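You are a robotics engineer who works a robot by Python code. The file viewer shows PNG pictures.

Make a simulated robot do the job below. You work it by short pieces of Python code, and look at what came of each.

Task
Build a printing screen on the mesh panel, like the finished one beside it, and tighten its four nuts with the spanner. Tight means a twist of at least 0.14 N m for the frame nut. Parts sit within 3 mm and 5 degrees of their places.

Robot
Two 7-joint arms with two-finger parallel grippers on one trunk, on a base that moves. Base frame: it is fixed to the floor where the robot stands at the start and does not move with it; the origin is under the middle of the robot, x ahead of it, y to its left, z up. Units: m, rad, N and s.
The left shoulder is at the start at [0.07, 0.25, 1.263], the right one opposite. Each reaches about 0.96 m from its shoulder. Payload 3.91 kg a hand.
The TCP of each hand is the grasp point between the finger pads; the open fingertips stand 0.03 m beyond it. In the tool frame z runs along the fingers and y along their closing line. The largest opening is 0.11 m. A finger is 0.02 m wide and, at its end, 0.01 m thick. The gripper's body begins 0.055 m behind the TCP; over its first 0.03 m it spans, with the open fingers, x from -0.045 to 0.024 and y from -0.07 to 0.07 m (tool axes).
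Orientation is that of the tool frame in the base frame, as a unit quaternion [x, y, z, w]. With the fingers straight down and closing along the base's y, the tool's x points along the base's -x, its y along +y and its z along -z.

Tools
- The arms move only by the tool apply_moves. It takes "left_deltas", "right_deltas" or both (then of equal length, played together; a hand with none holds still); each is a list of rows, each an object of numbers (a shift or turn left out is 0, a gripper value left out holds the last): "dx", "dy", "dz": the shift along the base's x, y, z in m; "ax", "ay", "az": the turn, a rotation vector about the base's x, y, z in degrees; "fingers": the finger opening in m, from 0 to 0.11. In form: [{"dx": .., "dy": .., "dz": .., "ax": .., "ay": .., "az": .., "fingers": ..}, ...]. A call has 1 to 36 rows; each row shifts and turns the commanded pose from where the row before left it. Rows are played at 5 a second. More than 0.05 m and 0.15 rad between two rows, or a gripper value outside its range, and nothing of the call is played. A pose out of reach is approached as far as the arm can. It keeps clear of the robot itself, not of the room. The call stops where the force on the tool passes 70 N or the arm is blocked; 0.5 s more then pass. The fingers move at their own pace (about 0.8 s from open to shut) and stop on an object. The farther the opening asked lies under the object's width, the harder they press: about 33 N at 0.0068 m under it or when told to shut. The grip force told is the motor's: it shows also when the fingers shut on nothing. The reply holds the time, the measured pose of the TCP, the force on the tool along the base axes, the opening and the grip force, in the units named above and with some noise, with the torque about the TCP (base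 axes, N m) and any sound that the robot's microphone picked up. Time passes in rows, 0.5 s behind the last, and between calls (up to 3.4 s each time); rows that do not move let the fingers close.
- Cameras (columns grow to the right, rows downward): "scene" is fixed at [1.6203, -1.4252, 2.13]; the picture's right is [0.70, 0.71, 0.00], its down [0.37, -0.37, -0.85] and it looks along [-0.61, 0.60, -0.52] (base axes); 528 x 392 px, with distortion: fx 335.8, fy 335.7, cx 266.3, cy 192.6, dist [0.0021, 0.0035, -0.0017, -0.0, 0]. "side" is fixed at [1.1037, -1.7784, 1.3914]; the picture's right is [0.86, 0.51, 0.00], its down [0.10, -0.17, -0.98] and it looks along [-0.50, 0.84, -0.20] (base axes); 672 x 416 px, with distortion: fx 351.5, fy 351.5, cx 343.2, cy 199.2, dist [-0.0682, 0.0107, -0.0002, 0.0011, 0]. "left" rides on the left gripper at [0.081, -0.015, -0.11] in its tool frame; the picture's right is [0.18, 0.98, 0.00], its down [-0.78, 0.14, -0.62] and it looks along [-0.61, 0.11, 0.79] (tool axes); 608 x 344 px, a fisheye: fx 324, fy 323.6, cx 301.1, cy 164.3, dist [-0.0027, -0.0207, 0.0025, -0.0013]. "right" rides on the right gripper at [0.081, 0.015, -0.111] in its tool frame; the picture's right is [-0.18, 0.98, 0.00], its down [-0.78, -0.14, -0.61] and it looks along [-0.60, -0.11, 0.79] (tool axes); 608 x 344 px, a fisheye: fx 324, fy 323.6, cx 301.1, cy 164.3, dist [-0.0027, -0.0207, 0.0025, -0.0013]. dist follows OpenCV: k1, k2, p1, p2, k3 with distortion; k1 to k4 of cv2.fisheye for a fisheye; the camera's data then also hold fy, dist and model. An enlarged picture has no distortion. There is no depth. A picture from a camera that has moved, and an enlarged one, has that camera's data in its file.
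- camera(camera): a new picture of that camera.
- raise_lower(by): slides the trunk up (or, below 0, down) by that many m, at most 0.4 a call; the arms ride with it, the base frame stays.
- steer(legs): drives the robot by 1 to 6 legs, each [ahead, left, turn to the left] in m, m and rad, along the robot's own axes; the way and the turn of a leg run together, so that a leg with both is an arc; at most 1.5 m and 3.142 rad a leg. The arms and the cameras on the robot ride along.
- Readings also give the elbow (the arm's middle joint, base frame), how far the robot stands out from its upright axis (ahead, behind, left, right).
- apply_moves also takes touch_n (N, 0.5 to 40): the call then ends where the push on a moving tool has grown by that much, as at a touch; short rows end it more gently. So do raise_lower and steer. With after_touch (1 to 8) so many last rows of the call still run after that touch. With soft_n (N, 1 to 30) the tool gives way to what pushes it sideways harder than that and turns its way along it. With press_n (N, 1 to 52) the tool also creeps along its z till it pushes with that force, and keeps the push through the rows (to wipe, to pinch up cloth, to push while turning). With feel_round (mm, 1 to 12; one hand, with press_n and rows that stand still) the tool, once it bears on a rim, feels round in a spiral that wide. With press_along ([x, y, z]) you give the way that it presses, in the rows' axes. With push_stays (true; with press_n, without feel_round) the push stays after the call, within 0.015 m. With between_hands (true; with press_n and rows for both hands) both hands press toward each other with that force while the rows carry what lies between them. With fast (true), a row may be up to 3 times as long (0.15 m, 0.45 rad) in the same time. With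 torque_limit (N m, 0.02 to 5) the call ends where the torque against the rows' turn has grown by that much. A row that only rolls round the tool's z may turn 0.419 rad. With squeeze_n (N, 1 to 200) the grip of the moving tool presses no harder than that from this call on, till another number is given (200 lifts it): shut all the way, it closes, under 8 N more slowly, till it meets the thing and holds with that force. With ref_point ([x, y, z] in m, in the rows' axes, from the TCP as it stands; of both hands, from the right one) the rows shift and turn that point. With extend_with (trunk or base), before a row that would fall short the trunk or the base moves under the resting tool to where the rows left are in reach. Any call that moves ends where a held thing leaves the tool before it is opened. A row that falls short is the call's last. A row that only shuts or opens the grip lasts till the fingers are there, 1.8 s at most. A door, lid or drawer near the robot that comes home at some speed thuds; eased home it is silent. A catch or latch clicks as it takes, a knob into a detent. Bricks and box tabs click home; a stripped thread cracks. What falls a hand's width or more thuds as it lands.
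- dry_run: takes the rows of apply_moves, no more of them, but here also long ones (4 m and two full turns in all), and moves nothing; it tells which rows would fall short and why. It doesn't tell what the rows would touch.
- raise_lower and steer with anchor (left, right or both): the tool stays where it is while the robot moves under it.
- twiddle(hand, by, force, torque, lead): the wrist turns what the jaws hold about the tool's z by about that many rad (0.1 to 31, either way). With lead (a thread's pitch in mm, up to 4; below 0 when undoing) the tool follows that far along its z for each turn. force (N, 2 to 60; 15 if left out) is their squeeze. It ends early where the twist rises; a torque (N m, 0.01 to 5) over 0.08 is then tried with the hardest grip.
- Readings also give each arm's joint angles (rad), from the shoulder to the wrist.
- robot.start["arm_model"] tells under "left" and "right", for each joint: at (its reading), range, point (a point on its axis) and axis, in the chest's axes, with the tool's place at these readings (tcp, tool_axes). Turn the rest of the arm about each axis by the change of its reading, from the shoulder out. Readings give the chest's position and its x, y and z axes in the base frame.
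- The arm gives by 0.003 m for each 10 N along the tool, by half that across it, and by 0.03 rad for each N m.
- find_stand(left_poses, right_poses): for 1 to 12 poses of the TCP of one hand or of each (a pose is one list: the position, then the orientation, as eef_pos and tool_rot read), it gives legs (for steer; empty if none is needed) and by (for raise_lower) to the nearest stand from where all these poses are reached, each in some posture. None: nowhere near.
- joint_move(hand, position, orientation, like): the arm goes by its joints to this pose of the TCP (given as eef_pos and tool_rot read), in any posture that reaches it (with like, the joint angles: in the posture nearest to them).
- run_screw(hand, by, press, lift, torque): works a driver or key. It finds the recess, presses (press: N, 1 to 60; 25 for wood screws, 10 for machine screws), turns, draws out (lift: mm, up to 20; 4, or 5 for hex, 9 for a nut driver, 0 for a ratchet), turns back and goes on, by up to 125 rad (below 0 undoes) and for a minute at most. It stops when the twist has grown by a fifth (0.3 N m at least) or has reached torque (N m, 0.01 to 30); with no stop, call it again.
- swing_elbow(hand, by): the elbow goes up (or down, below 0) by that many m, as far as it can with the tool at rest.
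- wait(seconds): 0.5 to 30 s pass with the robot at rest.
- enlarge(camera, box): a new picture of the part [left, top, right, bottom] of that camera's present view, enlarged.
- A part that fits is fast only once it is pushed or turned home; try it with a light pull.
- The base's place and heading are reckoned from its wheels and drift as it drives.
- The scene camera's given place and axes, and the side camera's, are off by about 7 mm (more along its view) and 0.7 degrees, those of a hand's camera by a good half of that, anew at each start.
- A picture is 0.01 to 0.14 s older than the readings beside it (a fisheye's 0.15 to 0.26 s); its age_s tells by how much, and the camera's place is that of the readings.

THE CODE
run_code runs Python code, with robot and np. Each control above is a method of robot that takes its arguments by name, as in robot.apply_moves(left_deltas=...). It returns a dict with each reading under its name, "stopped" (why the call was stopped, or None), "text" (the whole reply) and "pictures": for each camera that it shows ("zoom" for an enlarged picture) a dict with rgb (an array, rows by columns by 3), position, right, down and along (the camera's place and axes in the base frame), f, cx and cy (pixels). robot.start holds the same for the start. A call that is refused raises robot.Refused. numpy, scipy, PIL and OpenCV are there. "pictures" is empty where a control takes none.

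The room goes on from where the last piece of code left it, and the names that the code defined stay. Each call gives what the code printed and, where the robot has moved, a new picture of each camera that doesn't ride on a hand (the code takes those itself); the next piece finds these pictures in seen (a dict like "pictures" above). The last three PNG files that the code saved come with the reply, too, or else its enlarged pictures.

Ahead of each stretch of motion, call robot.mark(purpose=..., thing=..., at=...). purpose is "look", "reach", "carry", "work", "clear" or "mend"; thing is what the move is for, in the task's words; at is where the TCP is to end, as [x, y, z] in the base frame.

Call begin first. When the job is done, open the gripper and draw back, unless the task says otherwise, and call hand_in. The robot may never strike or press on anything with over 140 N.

Request:
begin()

```text
The code runs in /workdir/runs/start0.
time: 0.0
left_eef_pos: [0.496, 0.4607, 1.1091]
left_tool_rot: [0.0, 1.0, 0.0, -0.002]
left_contact_force: [-0.3, -1.4, -0.3]
left_torque: [0.01, -0.04, -0.02]
left_width: 0.11
left_grip_force: 0.0
left_joint angles: [1.236, -0.351, 1.084, 1.93, -1.381, -2.014, -1.457]
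left_elbow: [0.433, 0.1274, 1.1451]
right_eef_pos: [0.5004, 0.0281, 1.1799]
right_tool_rot: [0.0, 1.0, -0.001, 0.0]
right_contact_force: [3.5, -4.9, 0.5]
right_torque: [-0.06, -0.08, -0.21]
right_width: 0.1093
right_grip_force: 0.1
right_joint angles: [1.464, 0.202, -1.159, 1.768, -1.604, 1.974, -1.602]
right_elbow: [0.4614, -0.3105, 1.2301]
trunk travel left (down, up): [-0.698, 0.242]
robot x, y, heading: [-0.0023, 0.0022, -0.004]
stands out: [0.546, 0.29, 0.531, 0.382]
chest position: [0.0048, 0.0005, 1.2619]
chest axes: [[1.0, 0.0, -0.0043], [0.0, 1.0, -0.0004], [0.0043, 0.0004, 1.0]]
at 0 s; pictures: scene, side
```

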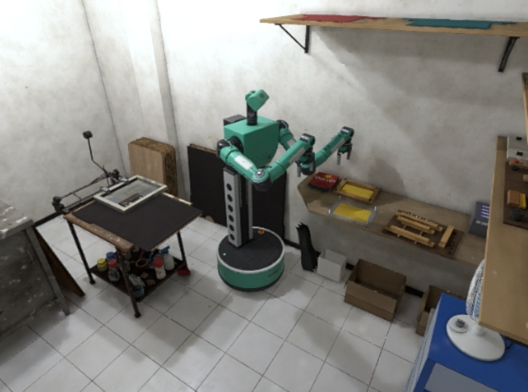

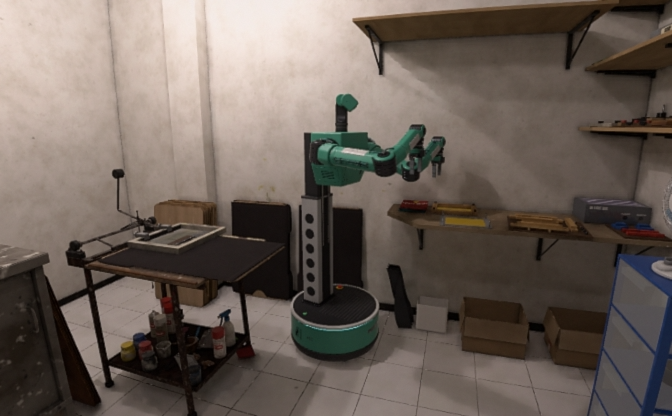

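```python
import numpy as np, cv2
from PIL import Image
def save(p,name):
    Image.fromarray(np.asarray(p['rgb']).astype(np.uint8)).save(name)
print(robot.start.keys())
print(robot.start['arm_model'])
z=robot.enlarge(camera='scene',box=[290,160,400,240]); Z1=z['pictures']['zoom']; save(Z1,'z1.png'); print(Z1['rgb'].shape,{k:v for k,v in Z1.items() if k!='rgb'})
z=robot.enlarge(camera='scene',box=[370,190,480,270]); Z2=z['pictures']['zoom']; save(Z2,'z2.png')
z=robot.enlarge(camera='side',box=[380,170,600,260]); Z3=z['pictures']['zoom']; save(Z3,'z3.png')
```

```text
dict_keys(['stopped', 'text', 'time', 'left_eef_pos', 'left_tool_rot', 'left_contact_force', 'left_torque', 'left_width', 'left_grip_force', 'left_joint angles', 'left_elbow', 'right_eef_pos', 'right_tool_rot', 'right_contact_force', 'right_torque', 'right_width', 'right_grip_force', 'right_joint angles', 'right_elbow', 'trunk travel left (down, up)', 'robot x, y, heading', 'stands out', 'chest position', 'chest axes', 'pictures', 'arm_model'])
{'left': {'at': [1.23639, -0.35099, 1.08402, 1.93068, -1.38038, -2.01359, -1.4577], 'range': [[-1.15192, 2.96706], [-0.40143, 2.56563], [-2.56563, 2.56563], [0.03491, 2.51327], [-2.86234, 2.86234], [-2.00713, 2.00713], [-3.00197, 3.00197]], 'point': [[0.0646, 0.1739, 0.0007], [0.0646, 0.2495, 0.0007], [0.1712, 0.2082, -0.0358], [0.4287, 0.1286, -0.1142], [0.46, 0.2343, -0.0666], [0.4847, 0.4601, 0.0415], [0.4852, 0.4602, -0.0135]], 'axis': [[0.0, -1.0, -0.0004], [0.3241, -0.0004, 0.946], [-0.8883, 0.3437, 0.3045], [0.1343, -0.4397, 0.888], [-0.0982, -0.8977, -0.4296], [0.9937, -0.1122, 0.0074], [-0.0075, -0.0005, 1.0]], 'slides': [False, False, False, False, False, False, False], 'tcp': [0.4862, 0.4602, -0.1485], 'tool_axes': [[-1.0, -0.0007, -0.0075], [-0.0007, 1.0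, 0.0005], [0.0075, 0.0005, -1.0]]}, 'right': {'at': [1.4652, 0.20211, -1.15907, 1.76854, -1.60378, 1.97432, -1.60239], 'range': [[-1.15192, 2.96706], [-0.40143, 2.56563], [-2.56563, 2.56563], [0.03491, 2.51327], [-2.86234, 2.86234], [-2.00713, 2.00713], [-3.00197, 3.00197]], 'point': [[0.0646, -0.1749, 0.0005], [0.0646, -0.2505, 0.0005], [0.1815, -0.2746, -0.0114], [0.4589, -0.3129, -0.0316], [0.4822, -0.2044, 0.0144], [0.4891, 0.027, 0.113], [0.4895, 0.0269, 0.058]], 'axis': [[0.0, -1.0, -0.0004], [-0.1011, 0.0004, -0.9949], [0.9746, -0.2008, -0.0992], [0.0127, -0.3924, 0.9197], [0.0276, 0.9196, 0.392], [-0.9994, 0.0334, -0.0078], [0.0078, -0.001, -1.0]], 'slides': [False, False, False, False, False, False, False], 'tcp': [0.4906, 0.0268, -0.077], 'tool_axes': [[-1.0, 0.0019, -0.0078], [0.0019, 1.0, -0.001], [0.0078, -0.001, -1.0]]}}
(393, 528, 3) {'position': array([ 1.6203, -1.4252,  2.13  ]), 'right': array([0.7038, 0.7104, 0.    ]), 'down': array([ 0.3704, -0.367 , -0.8533]), 'along': array([-0.6061,  0.6006, -0.5214]), 'f': 1611.0, 'cx': -113.7, 'cy': 160.4, 'age_s': 0.105}
at 0 s; pictures: z1.png, z2.png, z3.png
```

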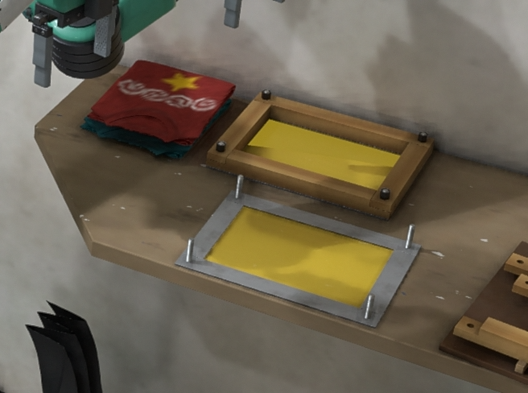

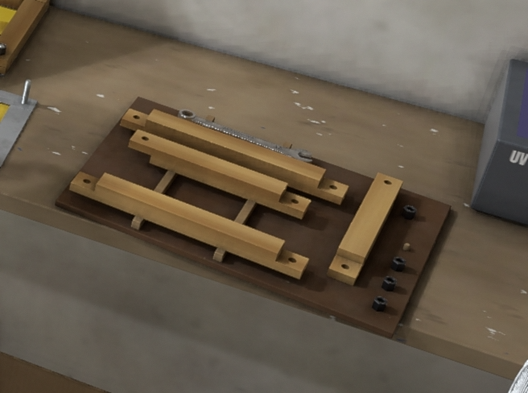

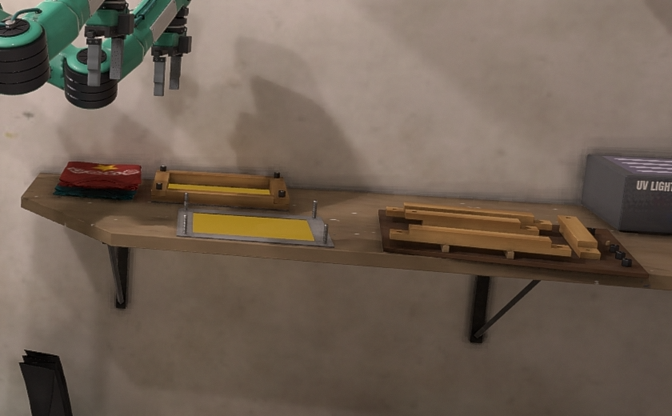

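```python
def zoom(cam,box,name=None,up=2):
    z=robot.enlarge(camera=cam,box=box)['pictures']['zoom']
    if name:
        im=Image.fromarray(np.asarray(z['rgb']).astype(np.uint8))
        if up!=1: im=im.resize((im.width*up,im.height*up),Image.BICUBIC)
        im.save(name)
    return z
S1=zoom('scene',[322,170,388,230],'z1.png')
S2=zoom('scene',[380,200,468,262],'z2.png')
cl=robot.camera(camera='left')['pictures']['left']
print({k:v for k,v in cl.items() if k!='rgb'})
save(cl,'l.png')
```

```text
{'position': array([0.4156, 0.4467, 1.2195]), 'right': array([-1.765e-01,  9.843e-01,  6.000e-04]), 'down': array([0.7777, 0.1391, 0.6131]), 'along': array([ 0.6034,  0.1086, -0.79  ]), 'f': 324.0, 'cx': 301.1, 'cy': 164.3, 'fy': 323.6, 'dist': array([-0.0027, -0.0207,  0.0025, -0.0013]), 'model': 'fisheye', 'age_s': 0.235}
at 0 s; pictures: z1.png, z2.png, l.png
```

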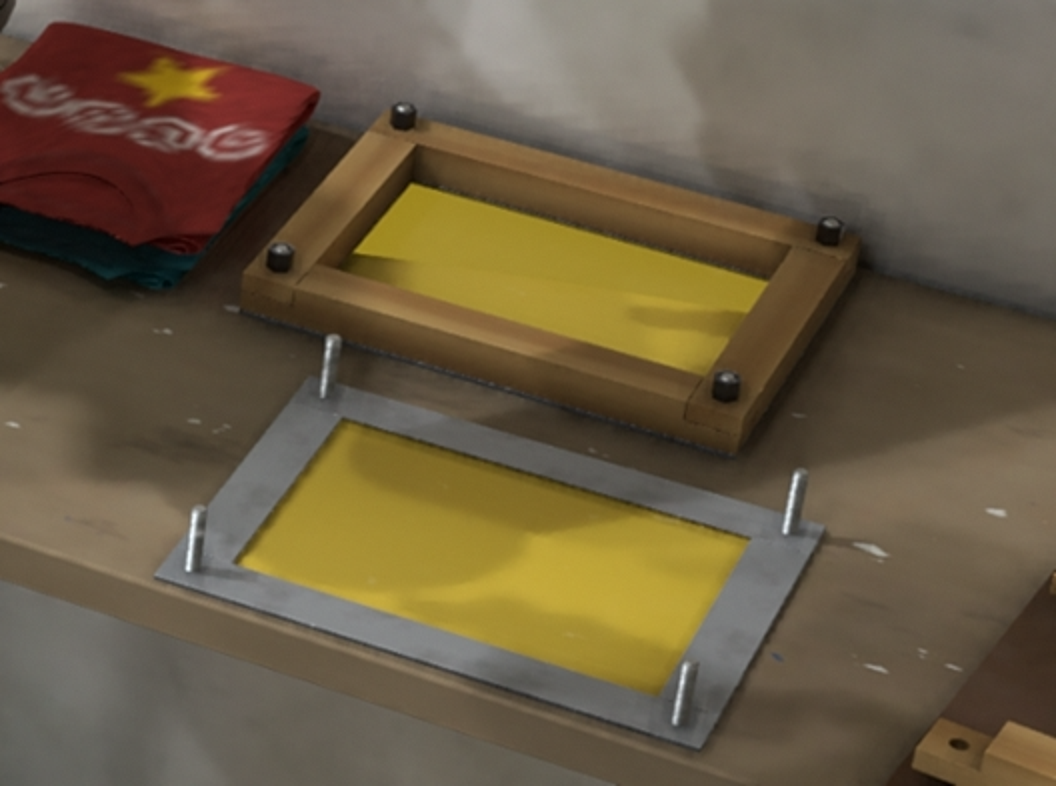

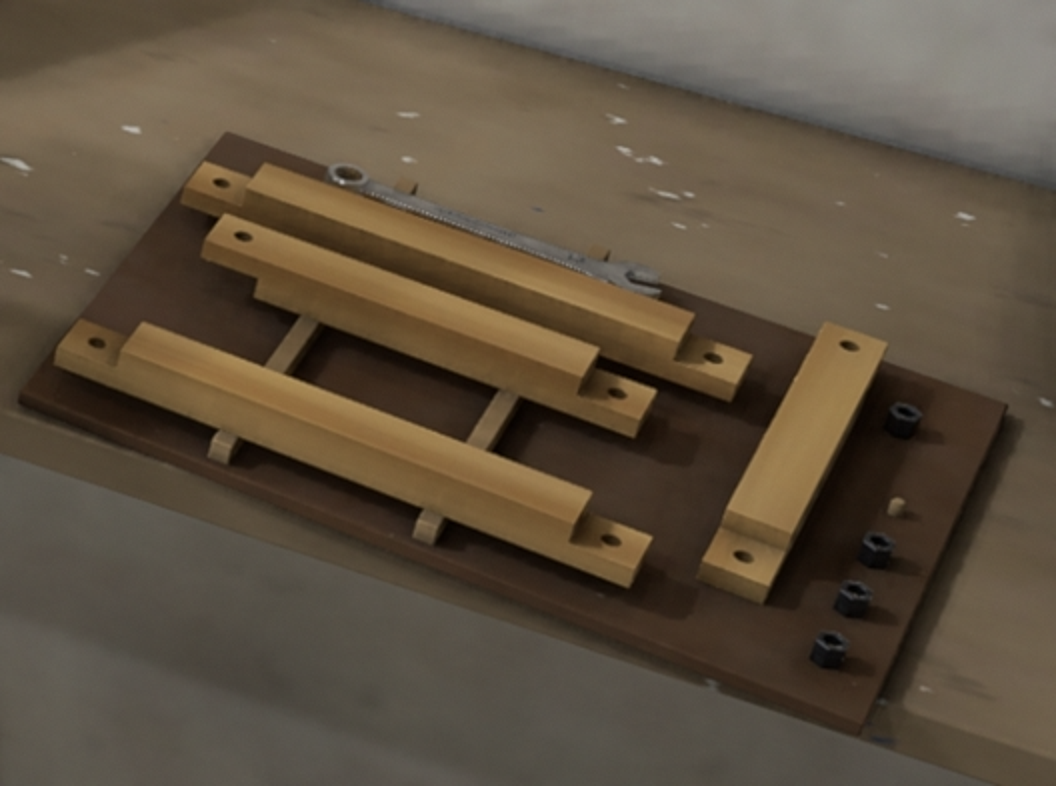

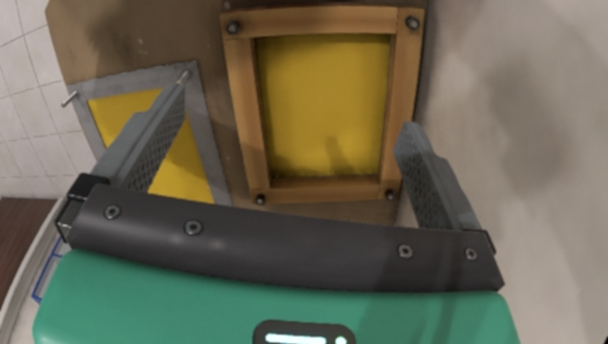

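```python
L1=zoom('left',[205,0,440,135],'z1.png')
L2=zoom('left',[225,130,425,220],'z2.png')
D1=zoom('side',[420,195,500,235],'z3.png')
print({k:v for k,v in L1.items() if k!='rgb'},L1['rgb'].shape)
```

```text
{'position': array([0.4156, 0.4467, 1.2195]), 'right': array([-1.765e-01,  9.843e-01,  6.000e-04]), 'down': array([0.7777, 0.1391, 0.6131]), 'along': array([ 0.6034,  0.1086, -0.79  ]), 'f': 718.1, 'cx': 242.4, 'cy': 552.8, 'age_s': 0.235} (608, 608, 3)
at 0 s; pictures: z1.png, z2.png, z3.png
```

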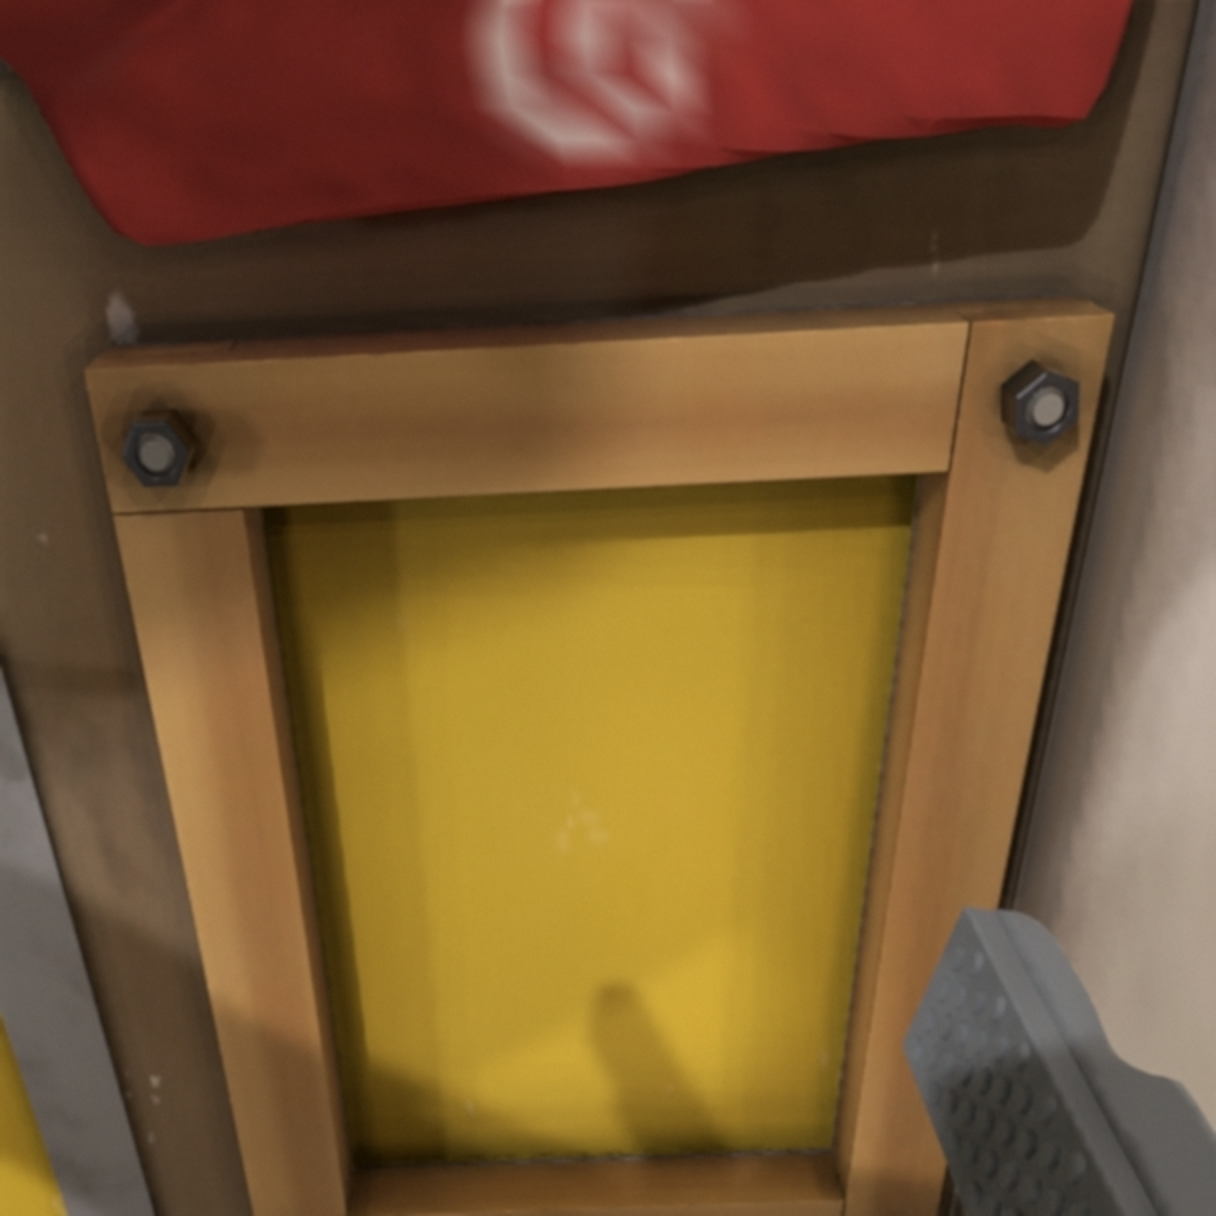

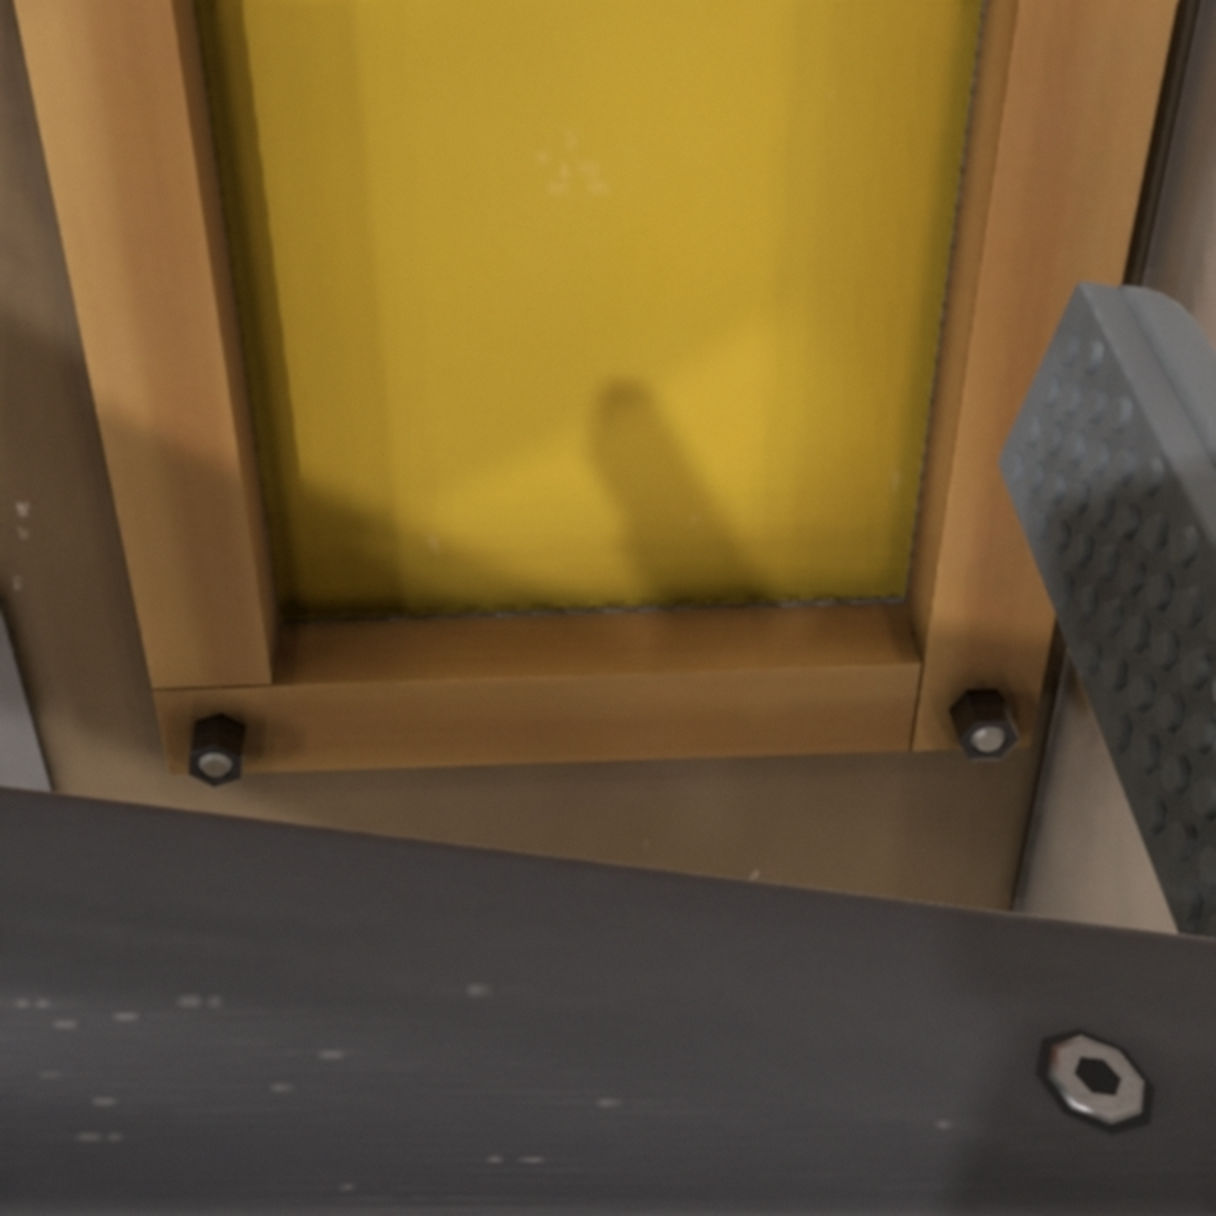

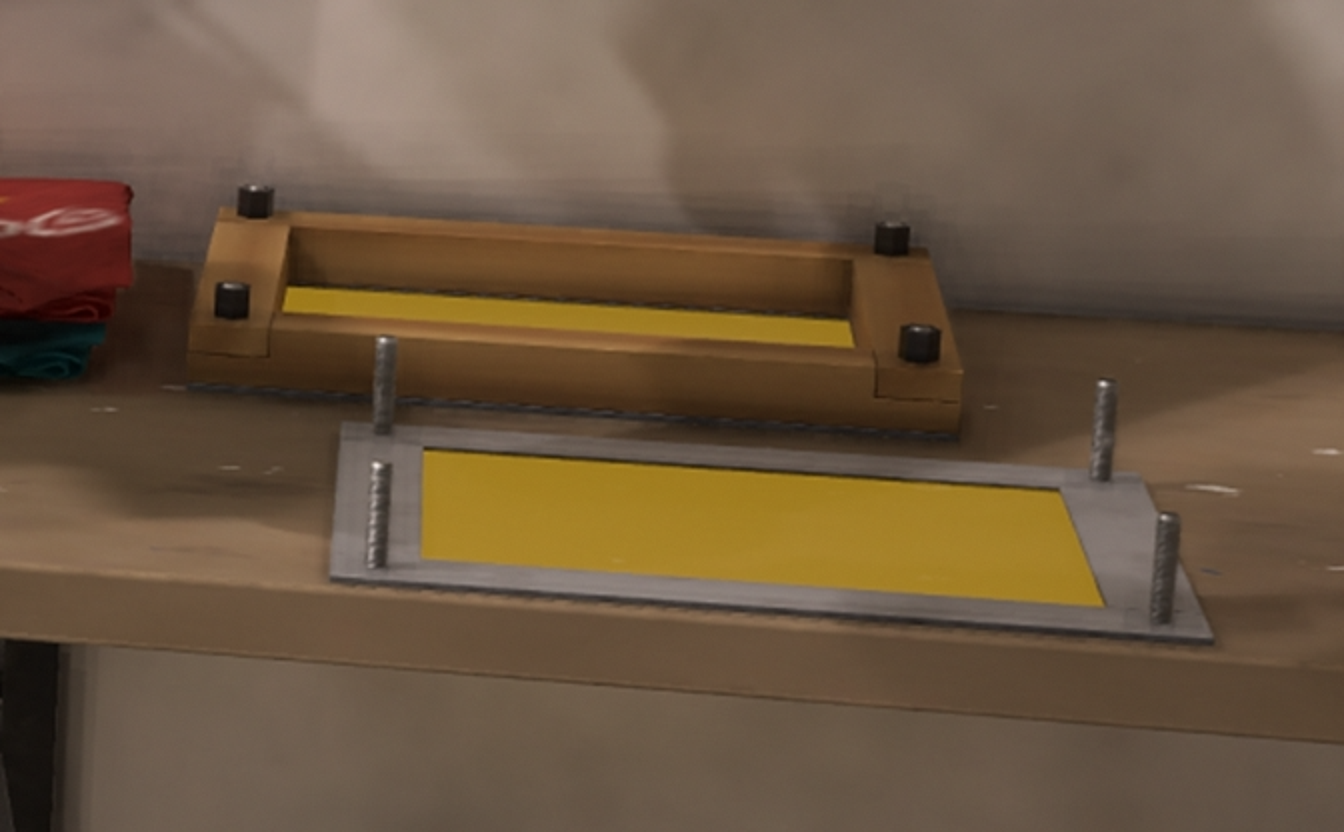

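```python
D2=zoom('side',[500,205,600,245],'z1.png')
D3=zoom('side',[545,210,595,242],'z2.png')
S3=zoom('scene',[400,205,444,235],'z3.png')
```

```text
at 0 s; pictures: z1.png, z2.png, z3.png
```

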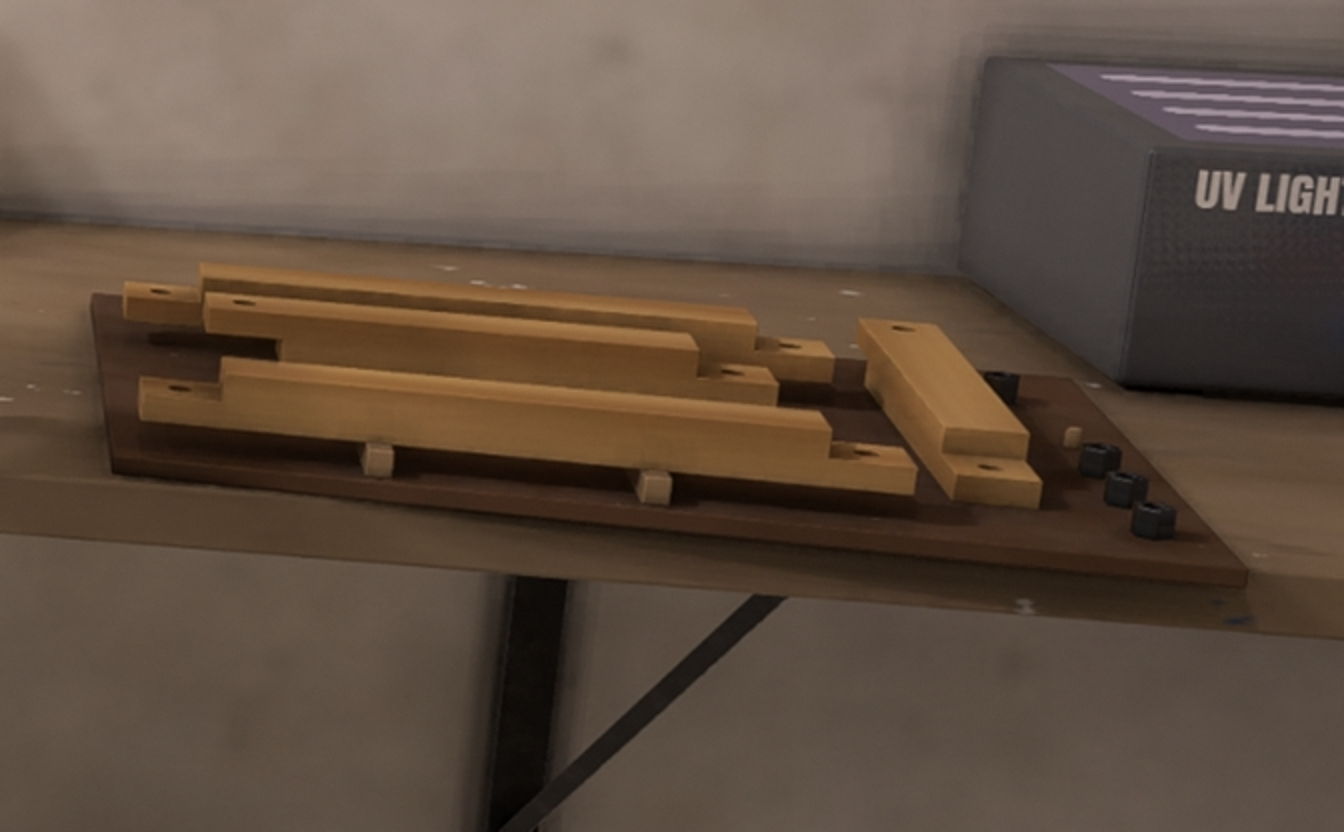

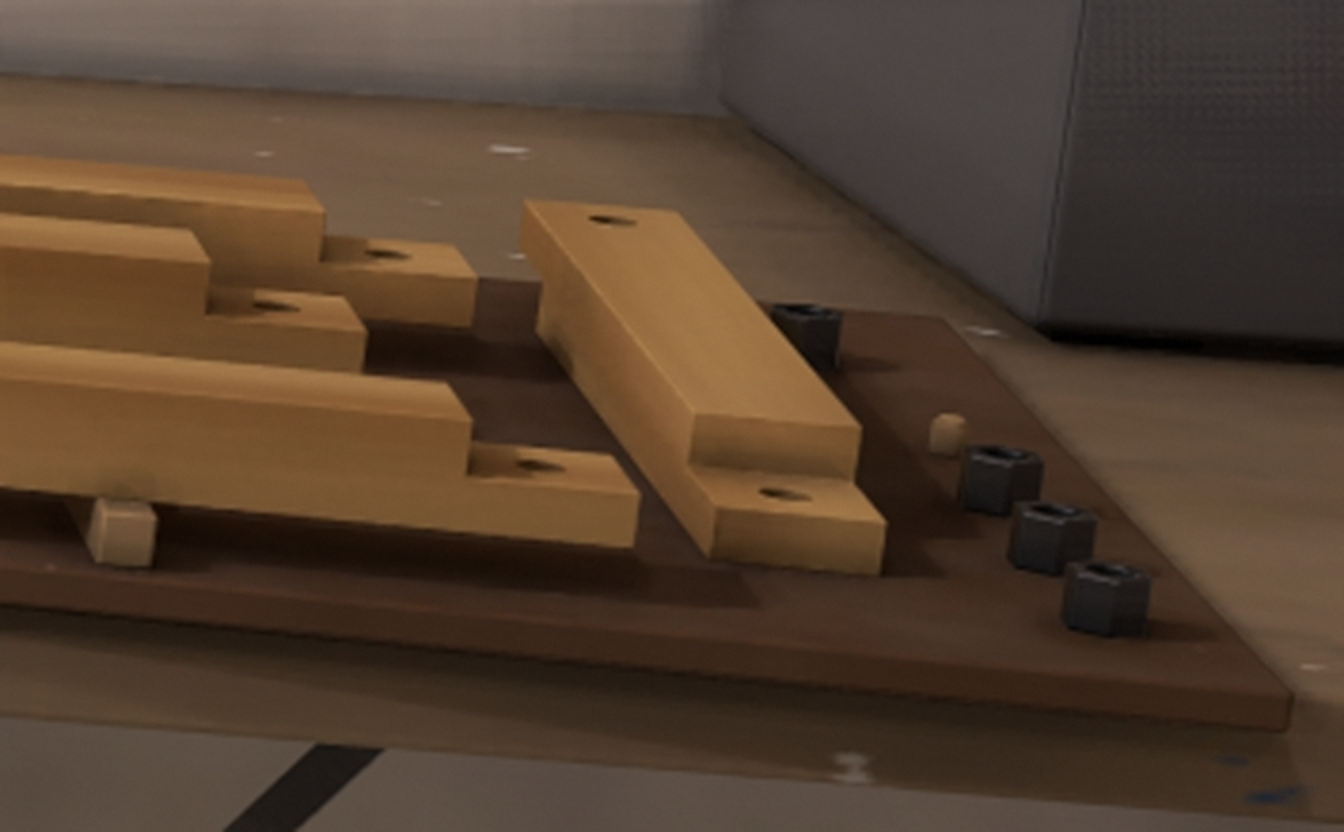

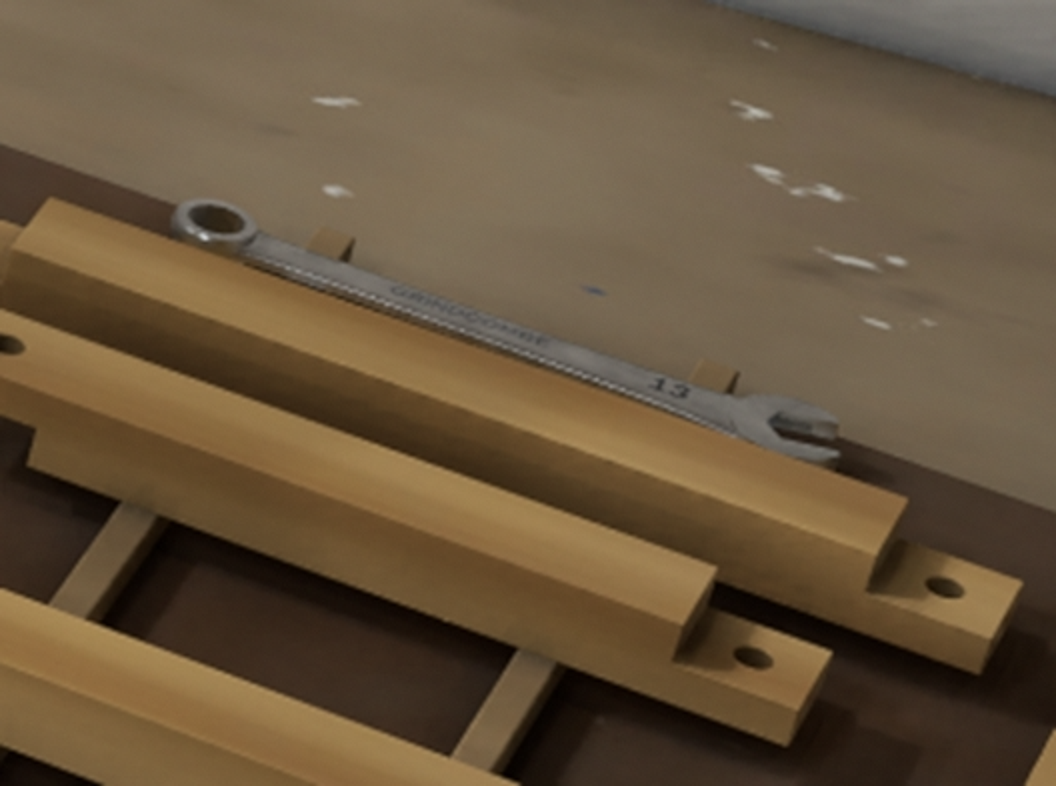

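```python
from scipy.spatial.transform import Rotation as Rot
from scipy.optimize import least_squares
np.set_printoptions(precision=4,suppress=True,linewidth=160)
def ray(p,u,v,up=2):
    u=(u+0.5)/up-0.5; v=(v+0.5)/up-0.5
    x=(u-p['cx'])/p['f']; y=(v-p['cy'])/p.get('fy',p['f'])
    if p.get('model')=='fisheye':
        K=np.array([[p['f'],0,p['cx']],[0,p['fy'],p['cy']],[0,0,1.]])
        x,y=cv2.fisheye.undistortPoints(np.array([[[u,v]]],float),K,np.array(p['dist'],float))[0,0]
    elif 'dist' in p:
        K=np.array([[p['f'],0,p['cx']],[0,p.get('fy',p['f']),p['cy']],[0,0,1.]])
        x,y=cv2.undistortPoints(np.array([[[u,v]]],float),K,np.array(p['dist'],float))[0,0]
    d=x*np.array(p['right'])+y*np.array(p['down'])+np.array(p['along'])
    return np.array(p['position'],float),d/np.linalg.norm(d)
def tri(*rays):
    A=np.zeros((3,3));b=np.zeros(3)
    for o,d in rays:
        M=np.eye(3)-np.outer(d,d);A+=M;b+=M@o
    X=np.linalg.solve(A,b)
    return X,np.array([np.linalg.norm(np.cross(X-o,d)) for o,d in rays])
def onz(r,z):
    o,d=r; return o+d*(z-o[2])/d[2]
pts={'stFLt':((333,338),(386,338)),'stNLt':((199,510),(380,463)),'stFRt':((800,473),(1106,380)),'stNRt':((689,666),(1168,514)),
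'stFLb':((325,396),(382,432)),'stNLb':((192,570),(375,566)),'stFRb':((790,533),(1100,479)),'stNRb':((679,724),(1161,621)),
'pNL':((155,576),(331,577)),'pNR':((701,746),(1214,640)),'pFR':((826,527),(1142,476)),'pFL':((308,378),(341,424)),
'nFL':((403,108),(256,187)),'nNL':((280,250),(232,285)),'nFR':((830,223),(892,224)),'nNR':((726,380),(920,327))}
for k,(a,b) in pts.items(): print(k,*tri(ray(S1,*a),ray(D1,*b)))
lp={'nNL':(L1,155,453),'nFL':(L1,1047,406),'nNR':(L2,213,765),'nFR':(L2,987,739)}
for k,a in lp.items(): print(k,'3cam',*tri(ray(S1,*pts[k][0]),ray(D1,*pts[k][1]),ray(*a)))
pt2={'A_l':((96,342),(181,389)),'A_r':((611,540),(865,453)),'C_l':((243,236),(243,302)),'C_r':((617,393),(732,372)),'B_l':((221,183),(160,291)),'B_r':((713,358),(789,345)),'D_far':((849,345),(903,328)),'D_near':((743,556),(990,467)),
'n1':((829,641),(1154,507)),'n2':((854,590),(1126,477)),'n3':((876,541),(1100,448)),'n4':((904,412),(1000,375)),'peg':((897,501),(1073,429)),'trNL':((20,398),(111,459)),'trNR':((862,722),(1247,571)),'trFR':((1007,404),(1073,379)),'trFL':((226,132),(92,294))}
for k,(a,b) in pt2.items(): print(k,*tri(ray(S2,*a),ray(D2,*b)))
```

```text
stFLt [0.5645 0.3469 0.885 ] [0.0021 0.0021]
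stNLt [0.612  0.1615 0.8851] [0.0019 0.0019]
stFRt [0.8088 0.4046 0.8872] [0.0024 0.0024]
stNRt [0.857  0.2168 0.8877] [0.0026 0.0026]
stFLb [0.5655 0.3451 0.8493] [0.0021 0.0021]
stNLb [0.6125 0.1609 0.8487] [0.0019 0.0019]
stFRb [0.8095 0.4055 0.85  ] [0.0025 0.0025]
stNRb [0.8568 0.2198 0.8507] [0.0019 0.0019]
pNL [0.6017 0.1447 0.8474] [0.0016 0.0016]
pNR [0.8734 0.2135 0.8489] [0.0009 0.0009]
pFR [0.8203 0.4243 0.849 ] [0.0015 0.0015]
pFL [0.5472 0.3559 0.8476] [0.002 0.002]
nFL [0.4455 0.5892 0.8852] [0.0027 0.0027]
nNL [0.49   0.4033 0.8851] [0.0026 0.0026]
nFR [0.6902 0.645  0.8862] [0.0026 0.0026]
nNR [0.7354 0.4569 0.887 ] [0.0028 0.0028]
nNL 3cam [0.4988 0.3901 0.8918] [0.0014 0.0071 0.0058]
nFL 3cam [0.4559 0.5725 0.8929] [0.0016 0.0079 0.0064]
nNR 3cam [0.7396 0.4461 0.8926] [0.0029 0.0048 0.0026]
nFR 3cam [0.6967 0.627  0.894 ] [0.0035 0.006  0.0029]
A_l [0.9756 0.2603 0.8807] [0.0012 0.0012]
A_r [1.2242 0.2912 0.8813] [0.002 0.002]
C_l [0.9899 0.3839 0.8927] [0.0022 0.0022]
C_r [1.1792 0.4064 0.8815] [0.0021 0.0021]
B_l [0.9523 0.4394 0.8805] [0.0023 0.0023]
B_r [1.2014 0.4692 0.8819] [0.0024 0.0024]
D_far [1.2459 0.5289 0.8821] [0.0023 0.0023]
D_near [1.2701 0.3397 0.8701] [0.0019 0.0019]
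n1 [1.3226 0.3056 0.8705] [0.0016 0.0016]
n2 [1.3168 0.3521 0.8699] [0.0018 0.0018]
n3 [1.3109 0.3961 0.8701] [0.0017 0.0017]
n4 [1.2826 0.5105 0.8699] [0.0023 0.0023]
peg [1.3053 0.4411 0.8659] [0.0022 0.0022]
trNL [0.9555 0.2272 0.8537] [0.0031 0.0031]
trNR [1.3516 0.2777 0.8568] [0.0012 0.0012]
trFR [1.3142 0.5723 0.858 ] [0.0019 0.0019]
trFL [0.917  0.5263 0.8551] [0.0025 0.0025]
at 0 s; pictures: none, as the robot has not moved
```

```python
zs=0.846
a=onz(ray(S1,0,535),zs); b=onz(ray(S1,745,786),zs); c=onz(ray(S2,1056,735),zs); d=onz(ray(S2,0,412),zs)
print(a,b,c,d,np.degrees(np.arctan2(*(c-a)[[1,0]])))
w1=onz(ray(S1,1056,315),zs); w2=onz(ray(S2,1056,188),zs); w3=onz(ray(S2,390,5),zs)
print('wall',w1,w3,w2,np.degrees(np.arctan2(*(w2-w1)[[1,0]])))
SF=zoom('scene',[270,200,528,392],'z1.png')
DF=zoom('side',[340,190,672,416],'z2.png')
```

```text
[0.5243 0.1184 0.846 ] [0.904  0.2037 0.846 ] [1.4166 0.3455 0.846 ] [0.9536 0.217  0.846 ] 14.276680430468856
wall [0.8038 0.7073 0.846 ] [0.92   0.7329 0.846 ] [1.2637 0.8122 0.846 ] 12.859919378936732
at 0 s; pictures: z1.png, z2.png
```

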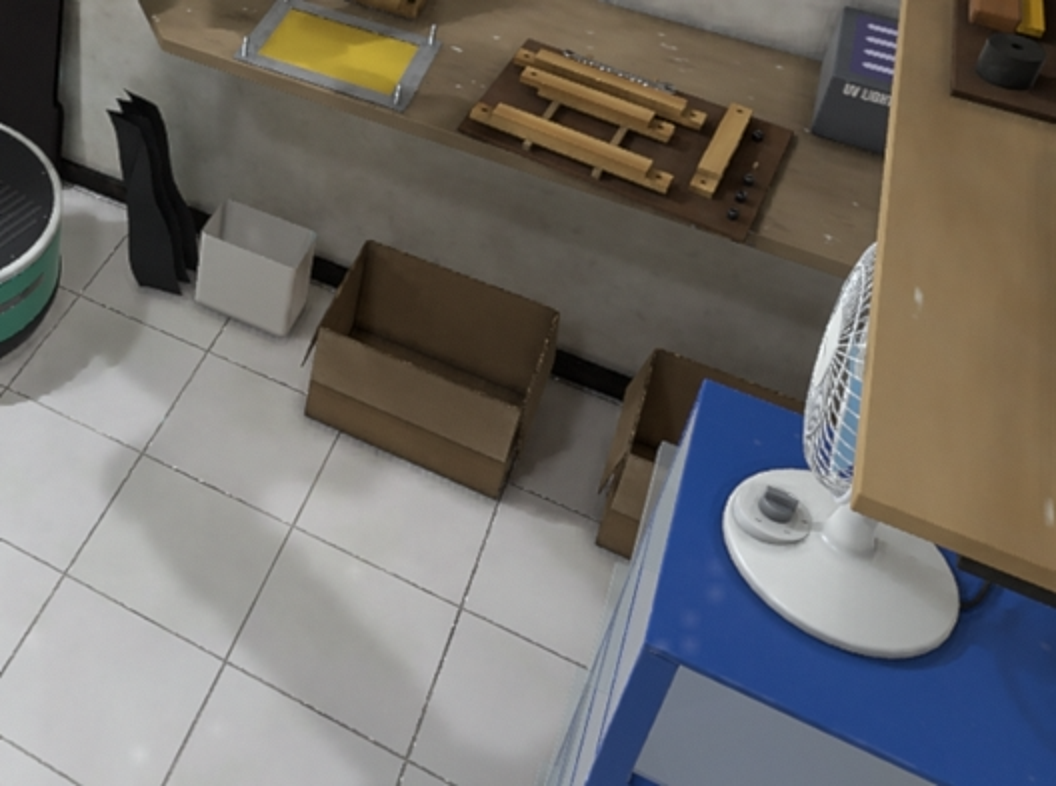

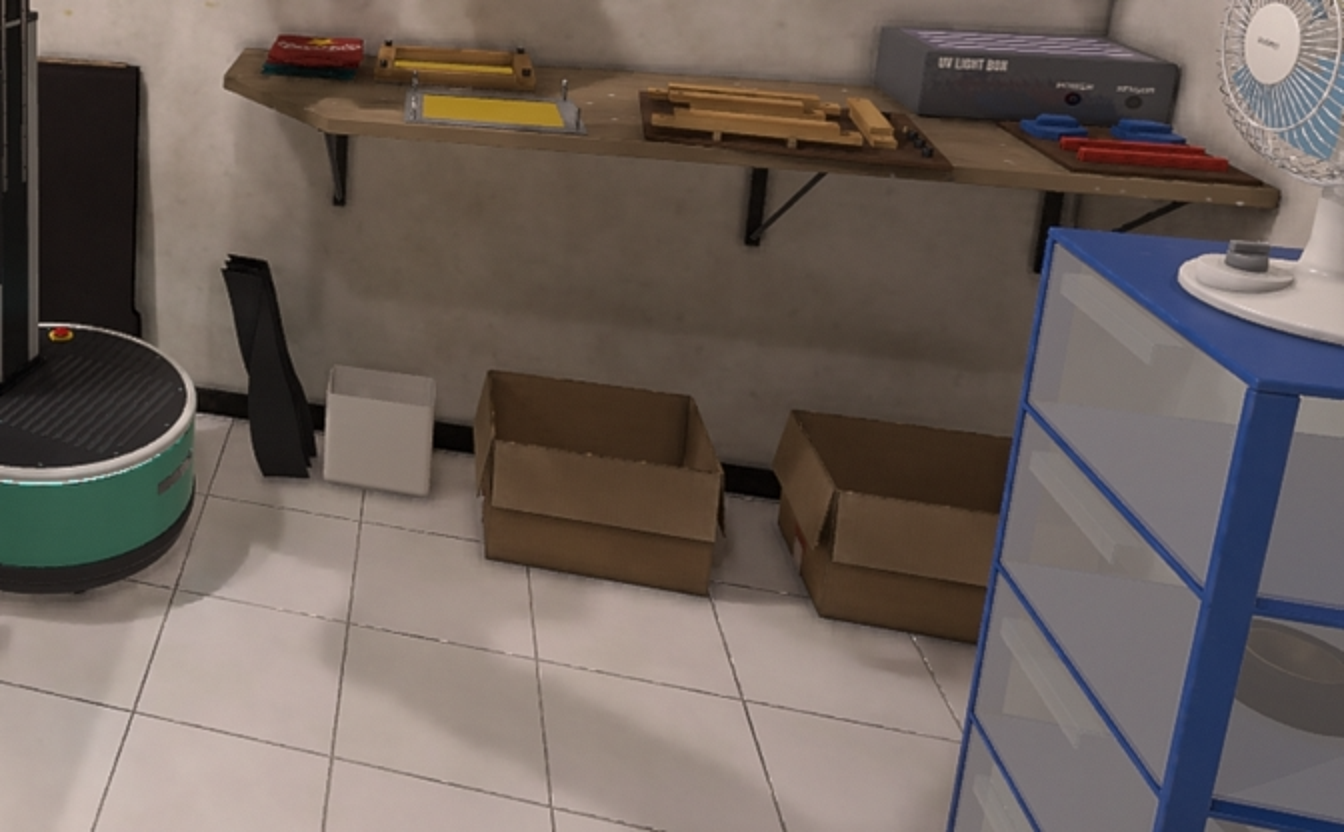

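```python
print('cab far',tri(ray(SF,706,381),ray(DF,1052,230)))
print('cab near',tri(ray(SF,648,650),ray(DF,1252,385)))
print('box',tri(ray(SF,305,415),ray(DF,486,557)),tri(ray(SF,498,497),ray(DF,708,594)),tri(ray(SF,597,542),ray(DF,820,615)))
print('fan knob',tri(ray(SF,778,500),ray(DF,1248,246)))
sc=robot.start['pictures']['scene']; sd=robot.start['pictures']['side']
print('shelf corner',tri(ray(SF,856,498),ray(sd,579,129,1)), 'upper',tri(ray(sc,260,21,1),ray(sd,353,19,1)))
print('table corner',tri(ray(sc,203,211,1),ray(sd,287,243,1)),tri(ray(sc,148,250,1),ray(sd,222,290,1)))
th=np.radians(13); ex=np.array([np.cos(th),np.sin(th),0]); ey=np.array([-np.sin(th),np.cos(th),0])
for n,p in dict(panel=[0.711,0.282,0],edge=a,tray=[1.1,0.37,0],nut=[1.3226,0.3056,0],wall=w1).items(): print(n,np.dot(p,ex),np.dot(p,ey))
DG=zoom('side',[560,60,672,280],'z2.png')
```

```text
cab far (array([ 1.4165, -0.0333,  0.8764]), array([0.0002, 0.0002]))
cab near (array([ 1.5065, -0.409 ,  0.871 ]), array([0.0032, 0.0032]))
box (array([0.7569, 0.2991, 0.    ]), array([0.0018, 0.0018])) (array([1.1143, 0.3889, 0.0023]), array([0.0009, 0.0009])) (array([1.2829, 0.4276, 0.0008]), array([0.001, 0.001]))
fan knob (array([ 1.5389, -0.2108,  0.9409]), array([0.0019, 0.0019]))
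shelf corner (array([ 1.3906, -0.5826,  1.3727]), array([0.2149, 0.2149])) upper (array([0.1058, 0.0192, 1.972 ]), array([0.0065, 0.0065]))
table corner (array([-0.1015, -0.3539,  0.7664]), array([0.0015, 0.0015])) (array([-0.1258, -0.7921,  0.6591]), array([0.0028, 0.0028]))
panel 0.7562133133872722 0.1148321586309483
edge 0.537519046213296 -0.002580942770921312
tray 1.1550389613709888 0.11307076419228552
nut 1.3574468898924372 0.00024722732317201295
wall 0.9423103974393399 0.5083197806455488
at 0 s; pictures: z2.png
```

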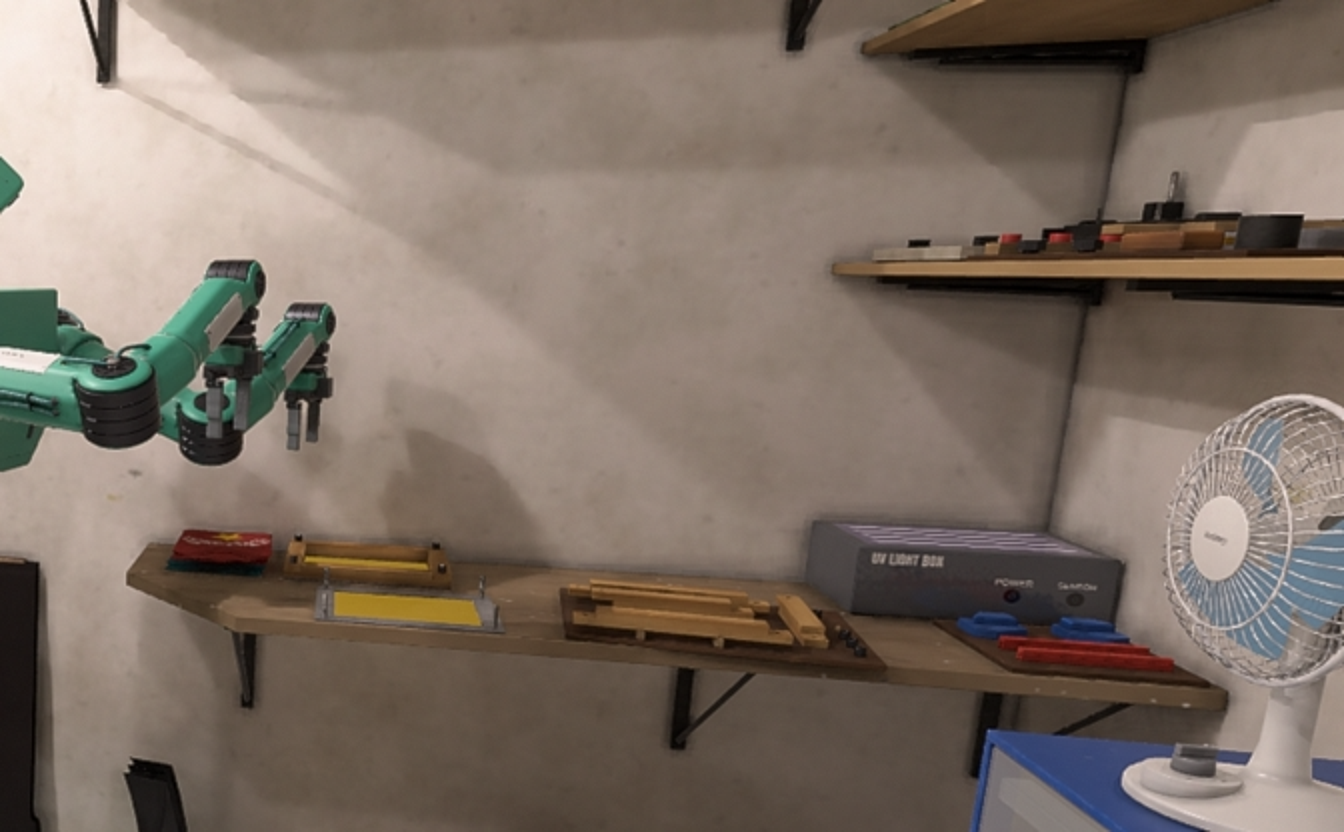

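```python
def uv(p): p=np.asarray(p,float); return np.array([p[0]*ex[0]+p[1]*ex[1],p[0]*ey[0]+p[1]*ey[1]]+list(p[2:]))
def xy(q): return np.array(list((q[0]*ex+q[1]*ey)[:2])+list(q[2:]))
for z in (1.34,1.38,1.42): print(z,uv(onz(ray(SF,856,498),z)),uv(onz(ray(SF,903,0),z)), uv(onz(ray(DG,835,264),z)))
print('table',uv([-0.1015,-0.3539,0.77]),uv(onz(ray(sc,148,250,1),0.77)))
print('shelf corners',uv(onz(ray(DF,320,118),zs)),uv(onz(ray(Z1,35,130,1),zs)),uv(onz(ray(Z1,93,241,1),zs)))
def leg_for(p0,p1):
    d=np.array(p1[:2])-np.array(p0[:2]); t=p1[2]-p0[2]
    a=p0[2]+t/2; s=np.sinc(t/2/np.pi)
    return [float((d[0]*np.cos(a)+d[1]*np.sin(a))/s),float((-d[0]*np.sin(a)+d[1]*np.cos(a))/s),float(t)]
def simleg(p,leg,n=20):
    out=[];p=np.array(p,float)
    for i in range(n):
        a=p[2]+leg[2]/n/2
        p=p+np.array([leg[0]*np.cos(a)-leg[1]*np.sin(a),leg[0]*np.sin(a)+leg[1]*np.cos(a),leg[2]])/n; out.append(p)
    return out
P0=[-0.0023,0.0022,-0.004]; P1=list(xy([0.30,-0.27]))+[np.radians(5)]; P2=list(xy([0.75,-0.43]))+[np.radians(103)]
legs=[leg_for(P0,P1),leg_for(P1,P2)]; print(legs,P2)
path=simleg(P0,legs[0],6); path+=simleg(path[-1],legs[1],12)
for p in path:
    R2=np.array([[np.cos(p[2]),-np.sin(p[2])],[np.sin(p[2]),np.cos(p[2])]])
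    print(uv(p[:2]),round(np.degrees(p[2])),'Lhand',uv(p[:2]+R2@[0.546,0.531]),'Relbow',uv(p[:2]+R2@[0.53,-0.38]),'table d',round(np.linalg.norm(p[:2]-[-0.1,-0.354]),2))
```

```text
1.34 [ 1.4324 -0.9261  1.34  ] [ 1.4268 -0.1901  1.34  ] [ -3.1875 -15.0467   1.34  ]
1.38 [ 1.4235 -0.968   1.38  ] [ 1.4183 -0.2692  1.38  ] [-0.1814 -4.8789  1.38  ]
1.42 [ 1.4147 -1.0098  1.42  ] [ 1.4098 -0.3484  1.42  ] [2.8247 5.2889 1.42  ]
table [-0.1785 -0.322   0.77  ] [-0.1796 -0.8202  0.77  ]
shelf corners [ 0.4814 -0.0081  0.846 ] [0.2858 0.2267 0.846 ] [ 0.5001 -0.005   0.846 ]
[[0.3469278262318698, -0.21248694766550005, 0.09126646259971648], [0.26589728082924896, -0.47137455495620095, 1.7104226669544431]] [np.float64(0.8275065019567883), np.float64(-0.25026583709975236), np.float64(1.7976891295541595)]
[ 0.0468 -0.0447] 1 Lhand [0.6938 0.3572] Relbow [ 0.4832 -0.5293] table d 0.36
[ 0.0961 -0.0913] 2 Lhand [0.7369 0.3204] Relbow [ 0.5398 -0.5692] table d 0.36
[ 0.146  -0.1371] 2 Lhand [0.7805 0.2842] Relbow [ 0.597  -0.6082] table d 0.37
[ 0.1967 -0.1822] 3 Lhand [0.8247 0.2488] Relbow [ 0.6547 -0.6464] table d 0.4
[ 0.248  -0.2265] 4 Lhand [0.8694 0.214 ] Relbow [ 0.7131 -0.6837] table d 0.44
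[ 0.3  -0.27] 5 Lhand [0.9146 0.1798] Relbow [ 0.772  -0.7201] table d 0.48
[ 0.3194 -0.3107] 13 Lhand [0.8639 0.2219] Relbow [ 0.8505 -0.6892] table d 0.5
[ 0.3444 -0.3482] 21 Lhand [0.8077 0.2563] Relbow [ 0.9239 -0.6474] table d 0.52
[ 0.3745 -0.3818] 30 Lhand [0.7472 0.2824] Relbow [ 0.9906 -0.5957] table d 0.55
[ 0.4091 -0.4108] 38 Lhand [0.6836 0.2996] Relbow [ 1.0493 -0.535 ] table d 0.59
[ 0.4474 -0.4346] 46 Lhand [0.6183 0.3076] Relbow [ 1.0988 -0.4665] table d 0.63
[ 0.4887 -0.4527] 54 Lhand [0.5524 0.3063] Relbow [ 1.138  -0.3918] table d 0.68
[ 0.5322 -0.4647] 62 Lhand [0.4874 0.2956] Relbow [ 1.1662 -0.3122] table d 0.72
[ 0.5769 -0.4705] 70 Lhand [0.4246 0.2758] Relbow [ 1.1829 -0.2294] table d 0.77
[ 0.622  -0.4698] 78 Lhand [0.3652 0.2472] Relbow [ 1.1876 -0.1451] table d 0.81
[ 0.6665 -0.4628] 87 Lhand [0.3105 0.2105] Relbow [ 1.1802 -0.061 ] table d 0.86
[ 0.7096 -0.4494] 95 Lhand [0.2616 0.1665] Relbow [1.1611 0.0212] table d 0.9
[ 0.7504 -0.4301] 103 Lhand [0.2194 0.1159] Relbow [1.1304 0.0999] table d 0.93
at 0 s; pictures: none, as the robot has not moved
```

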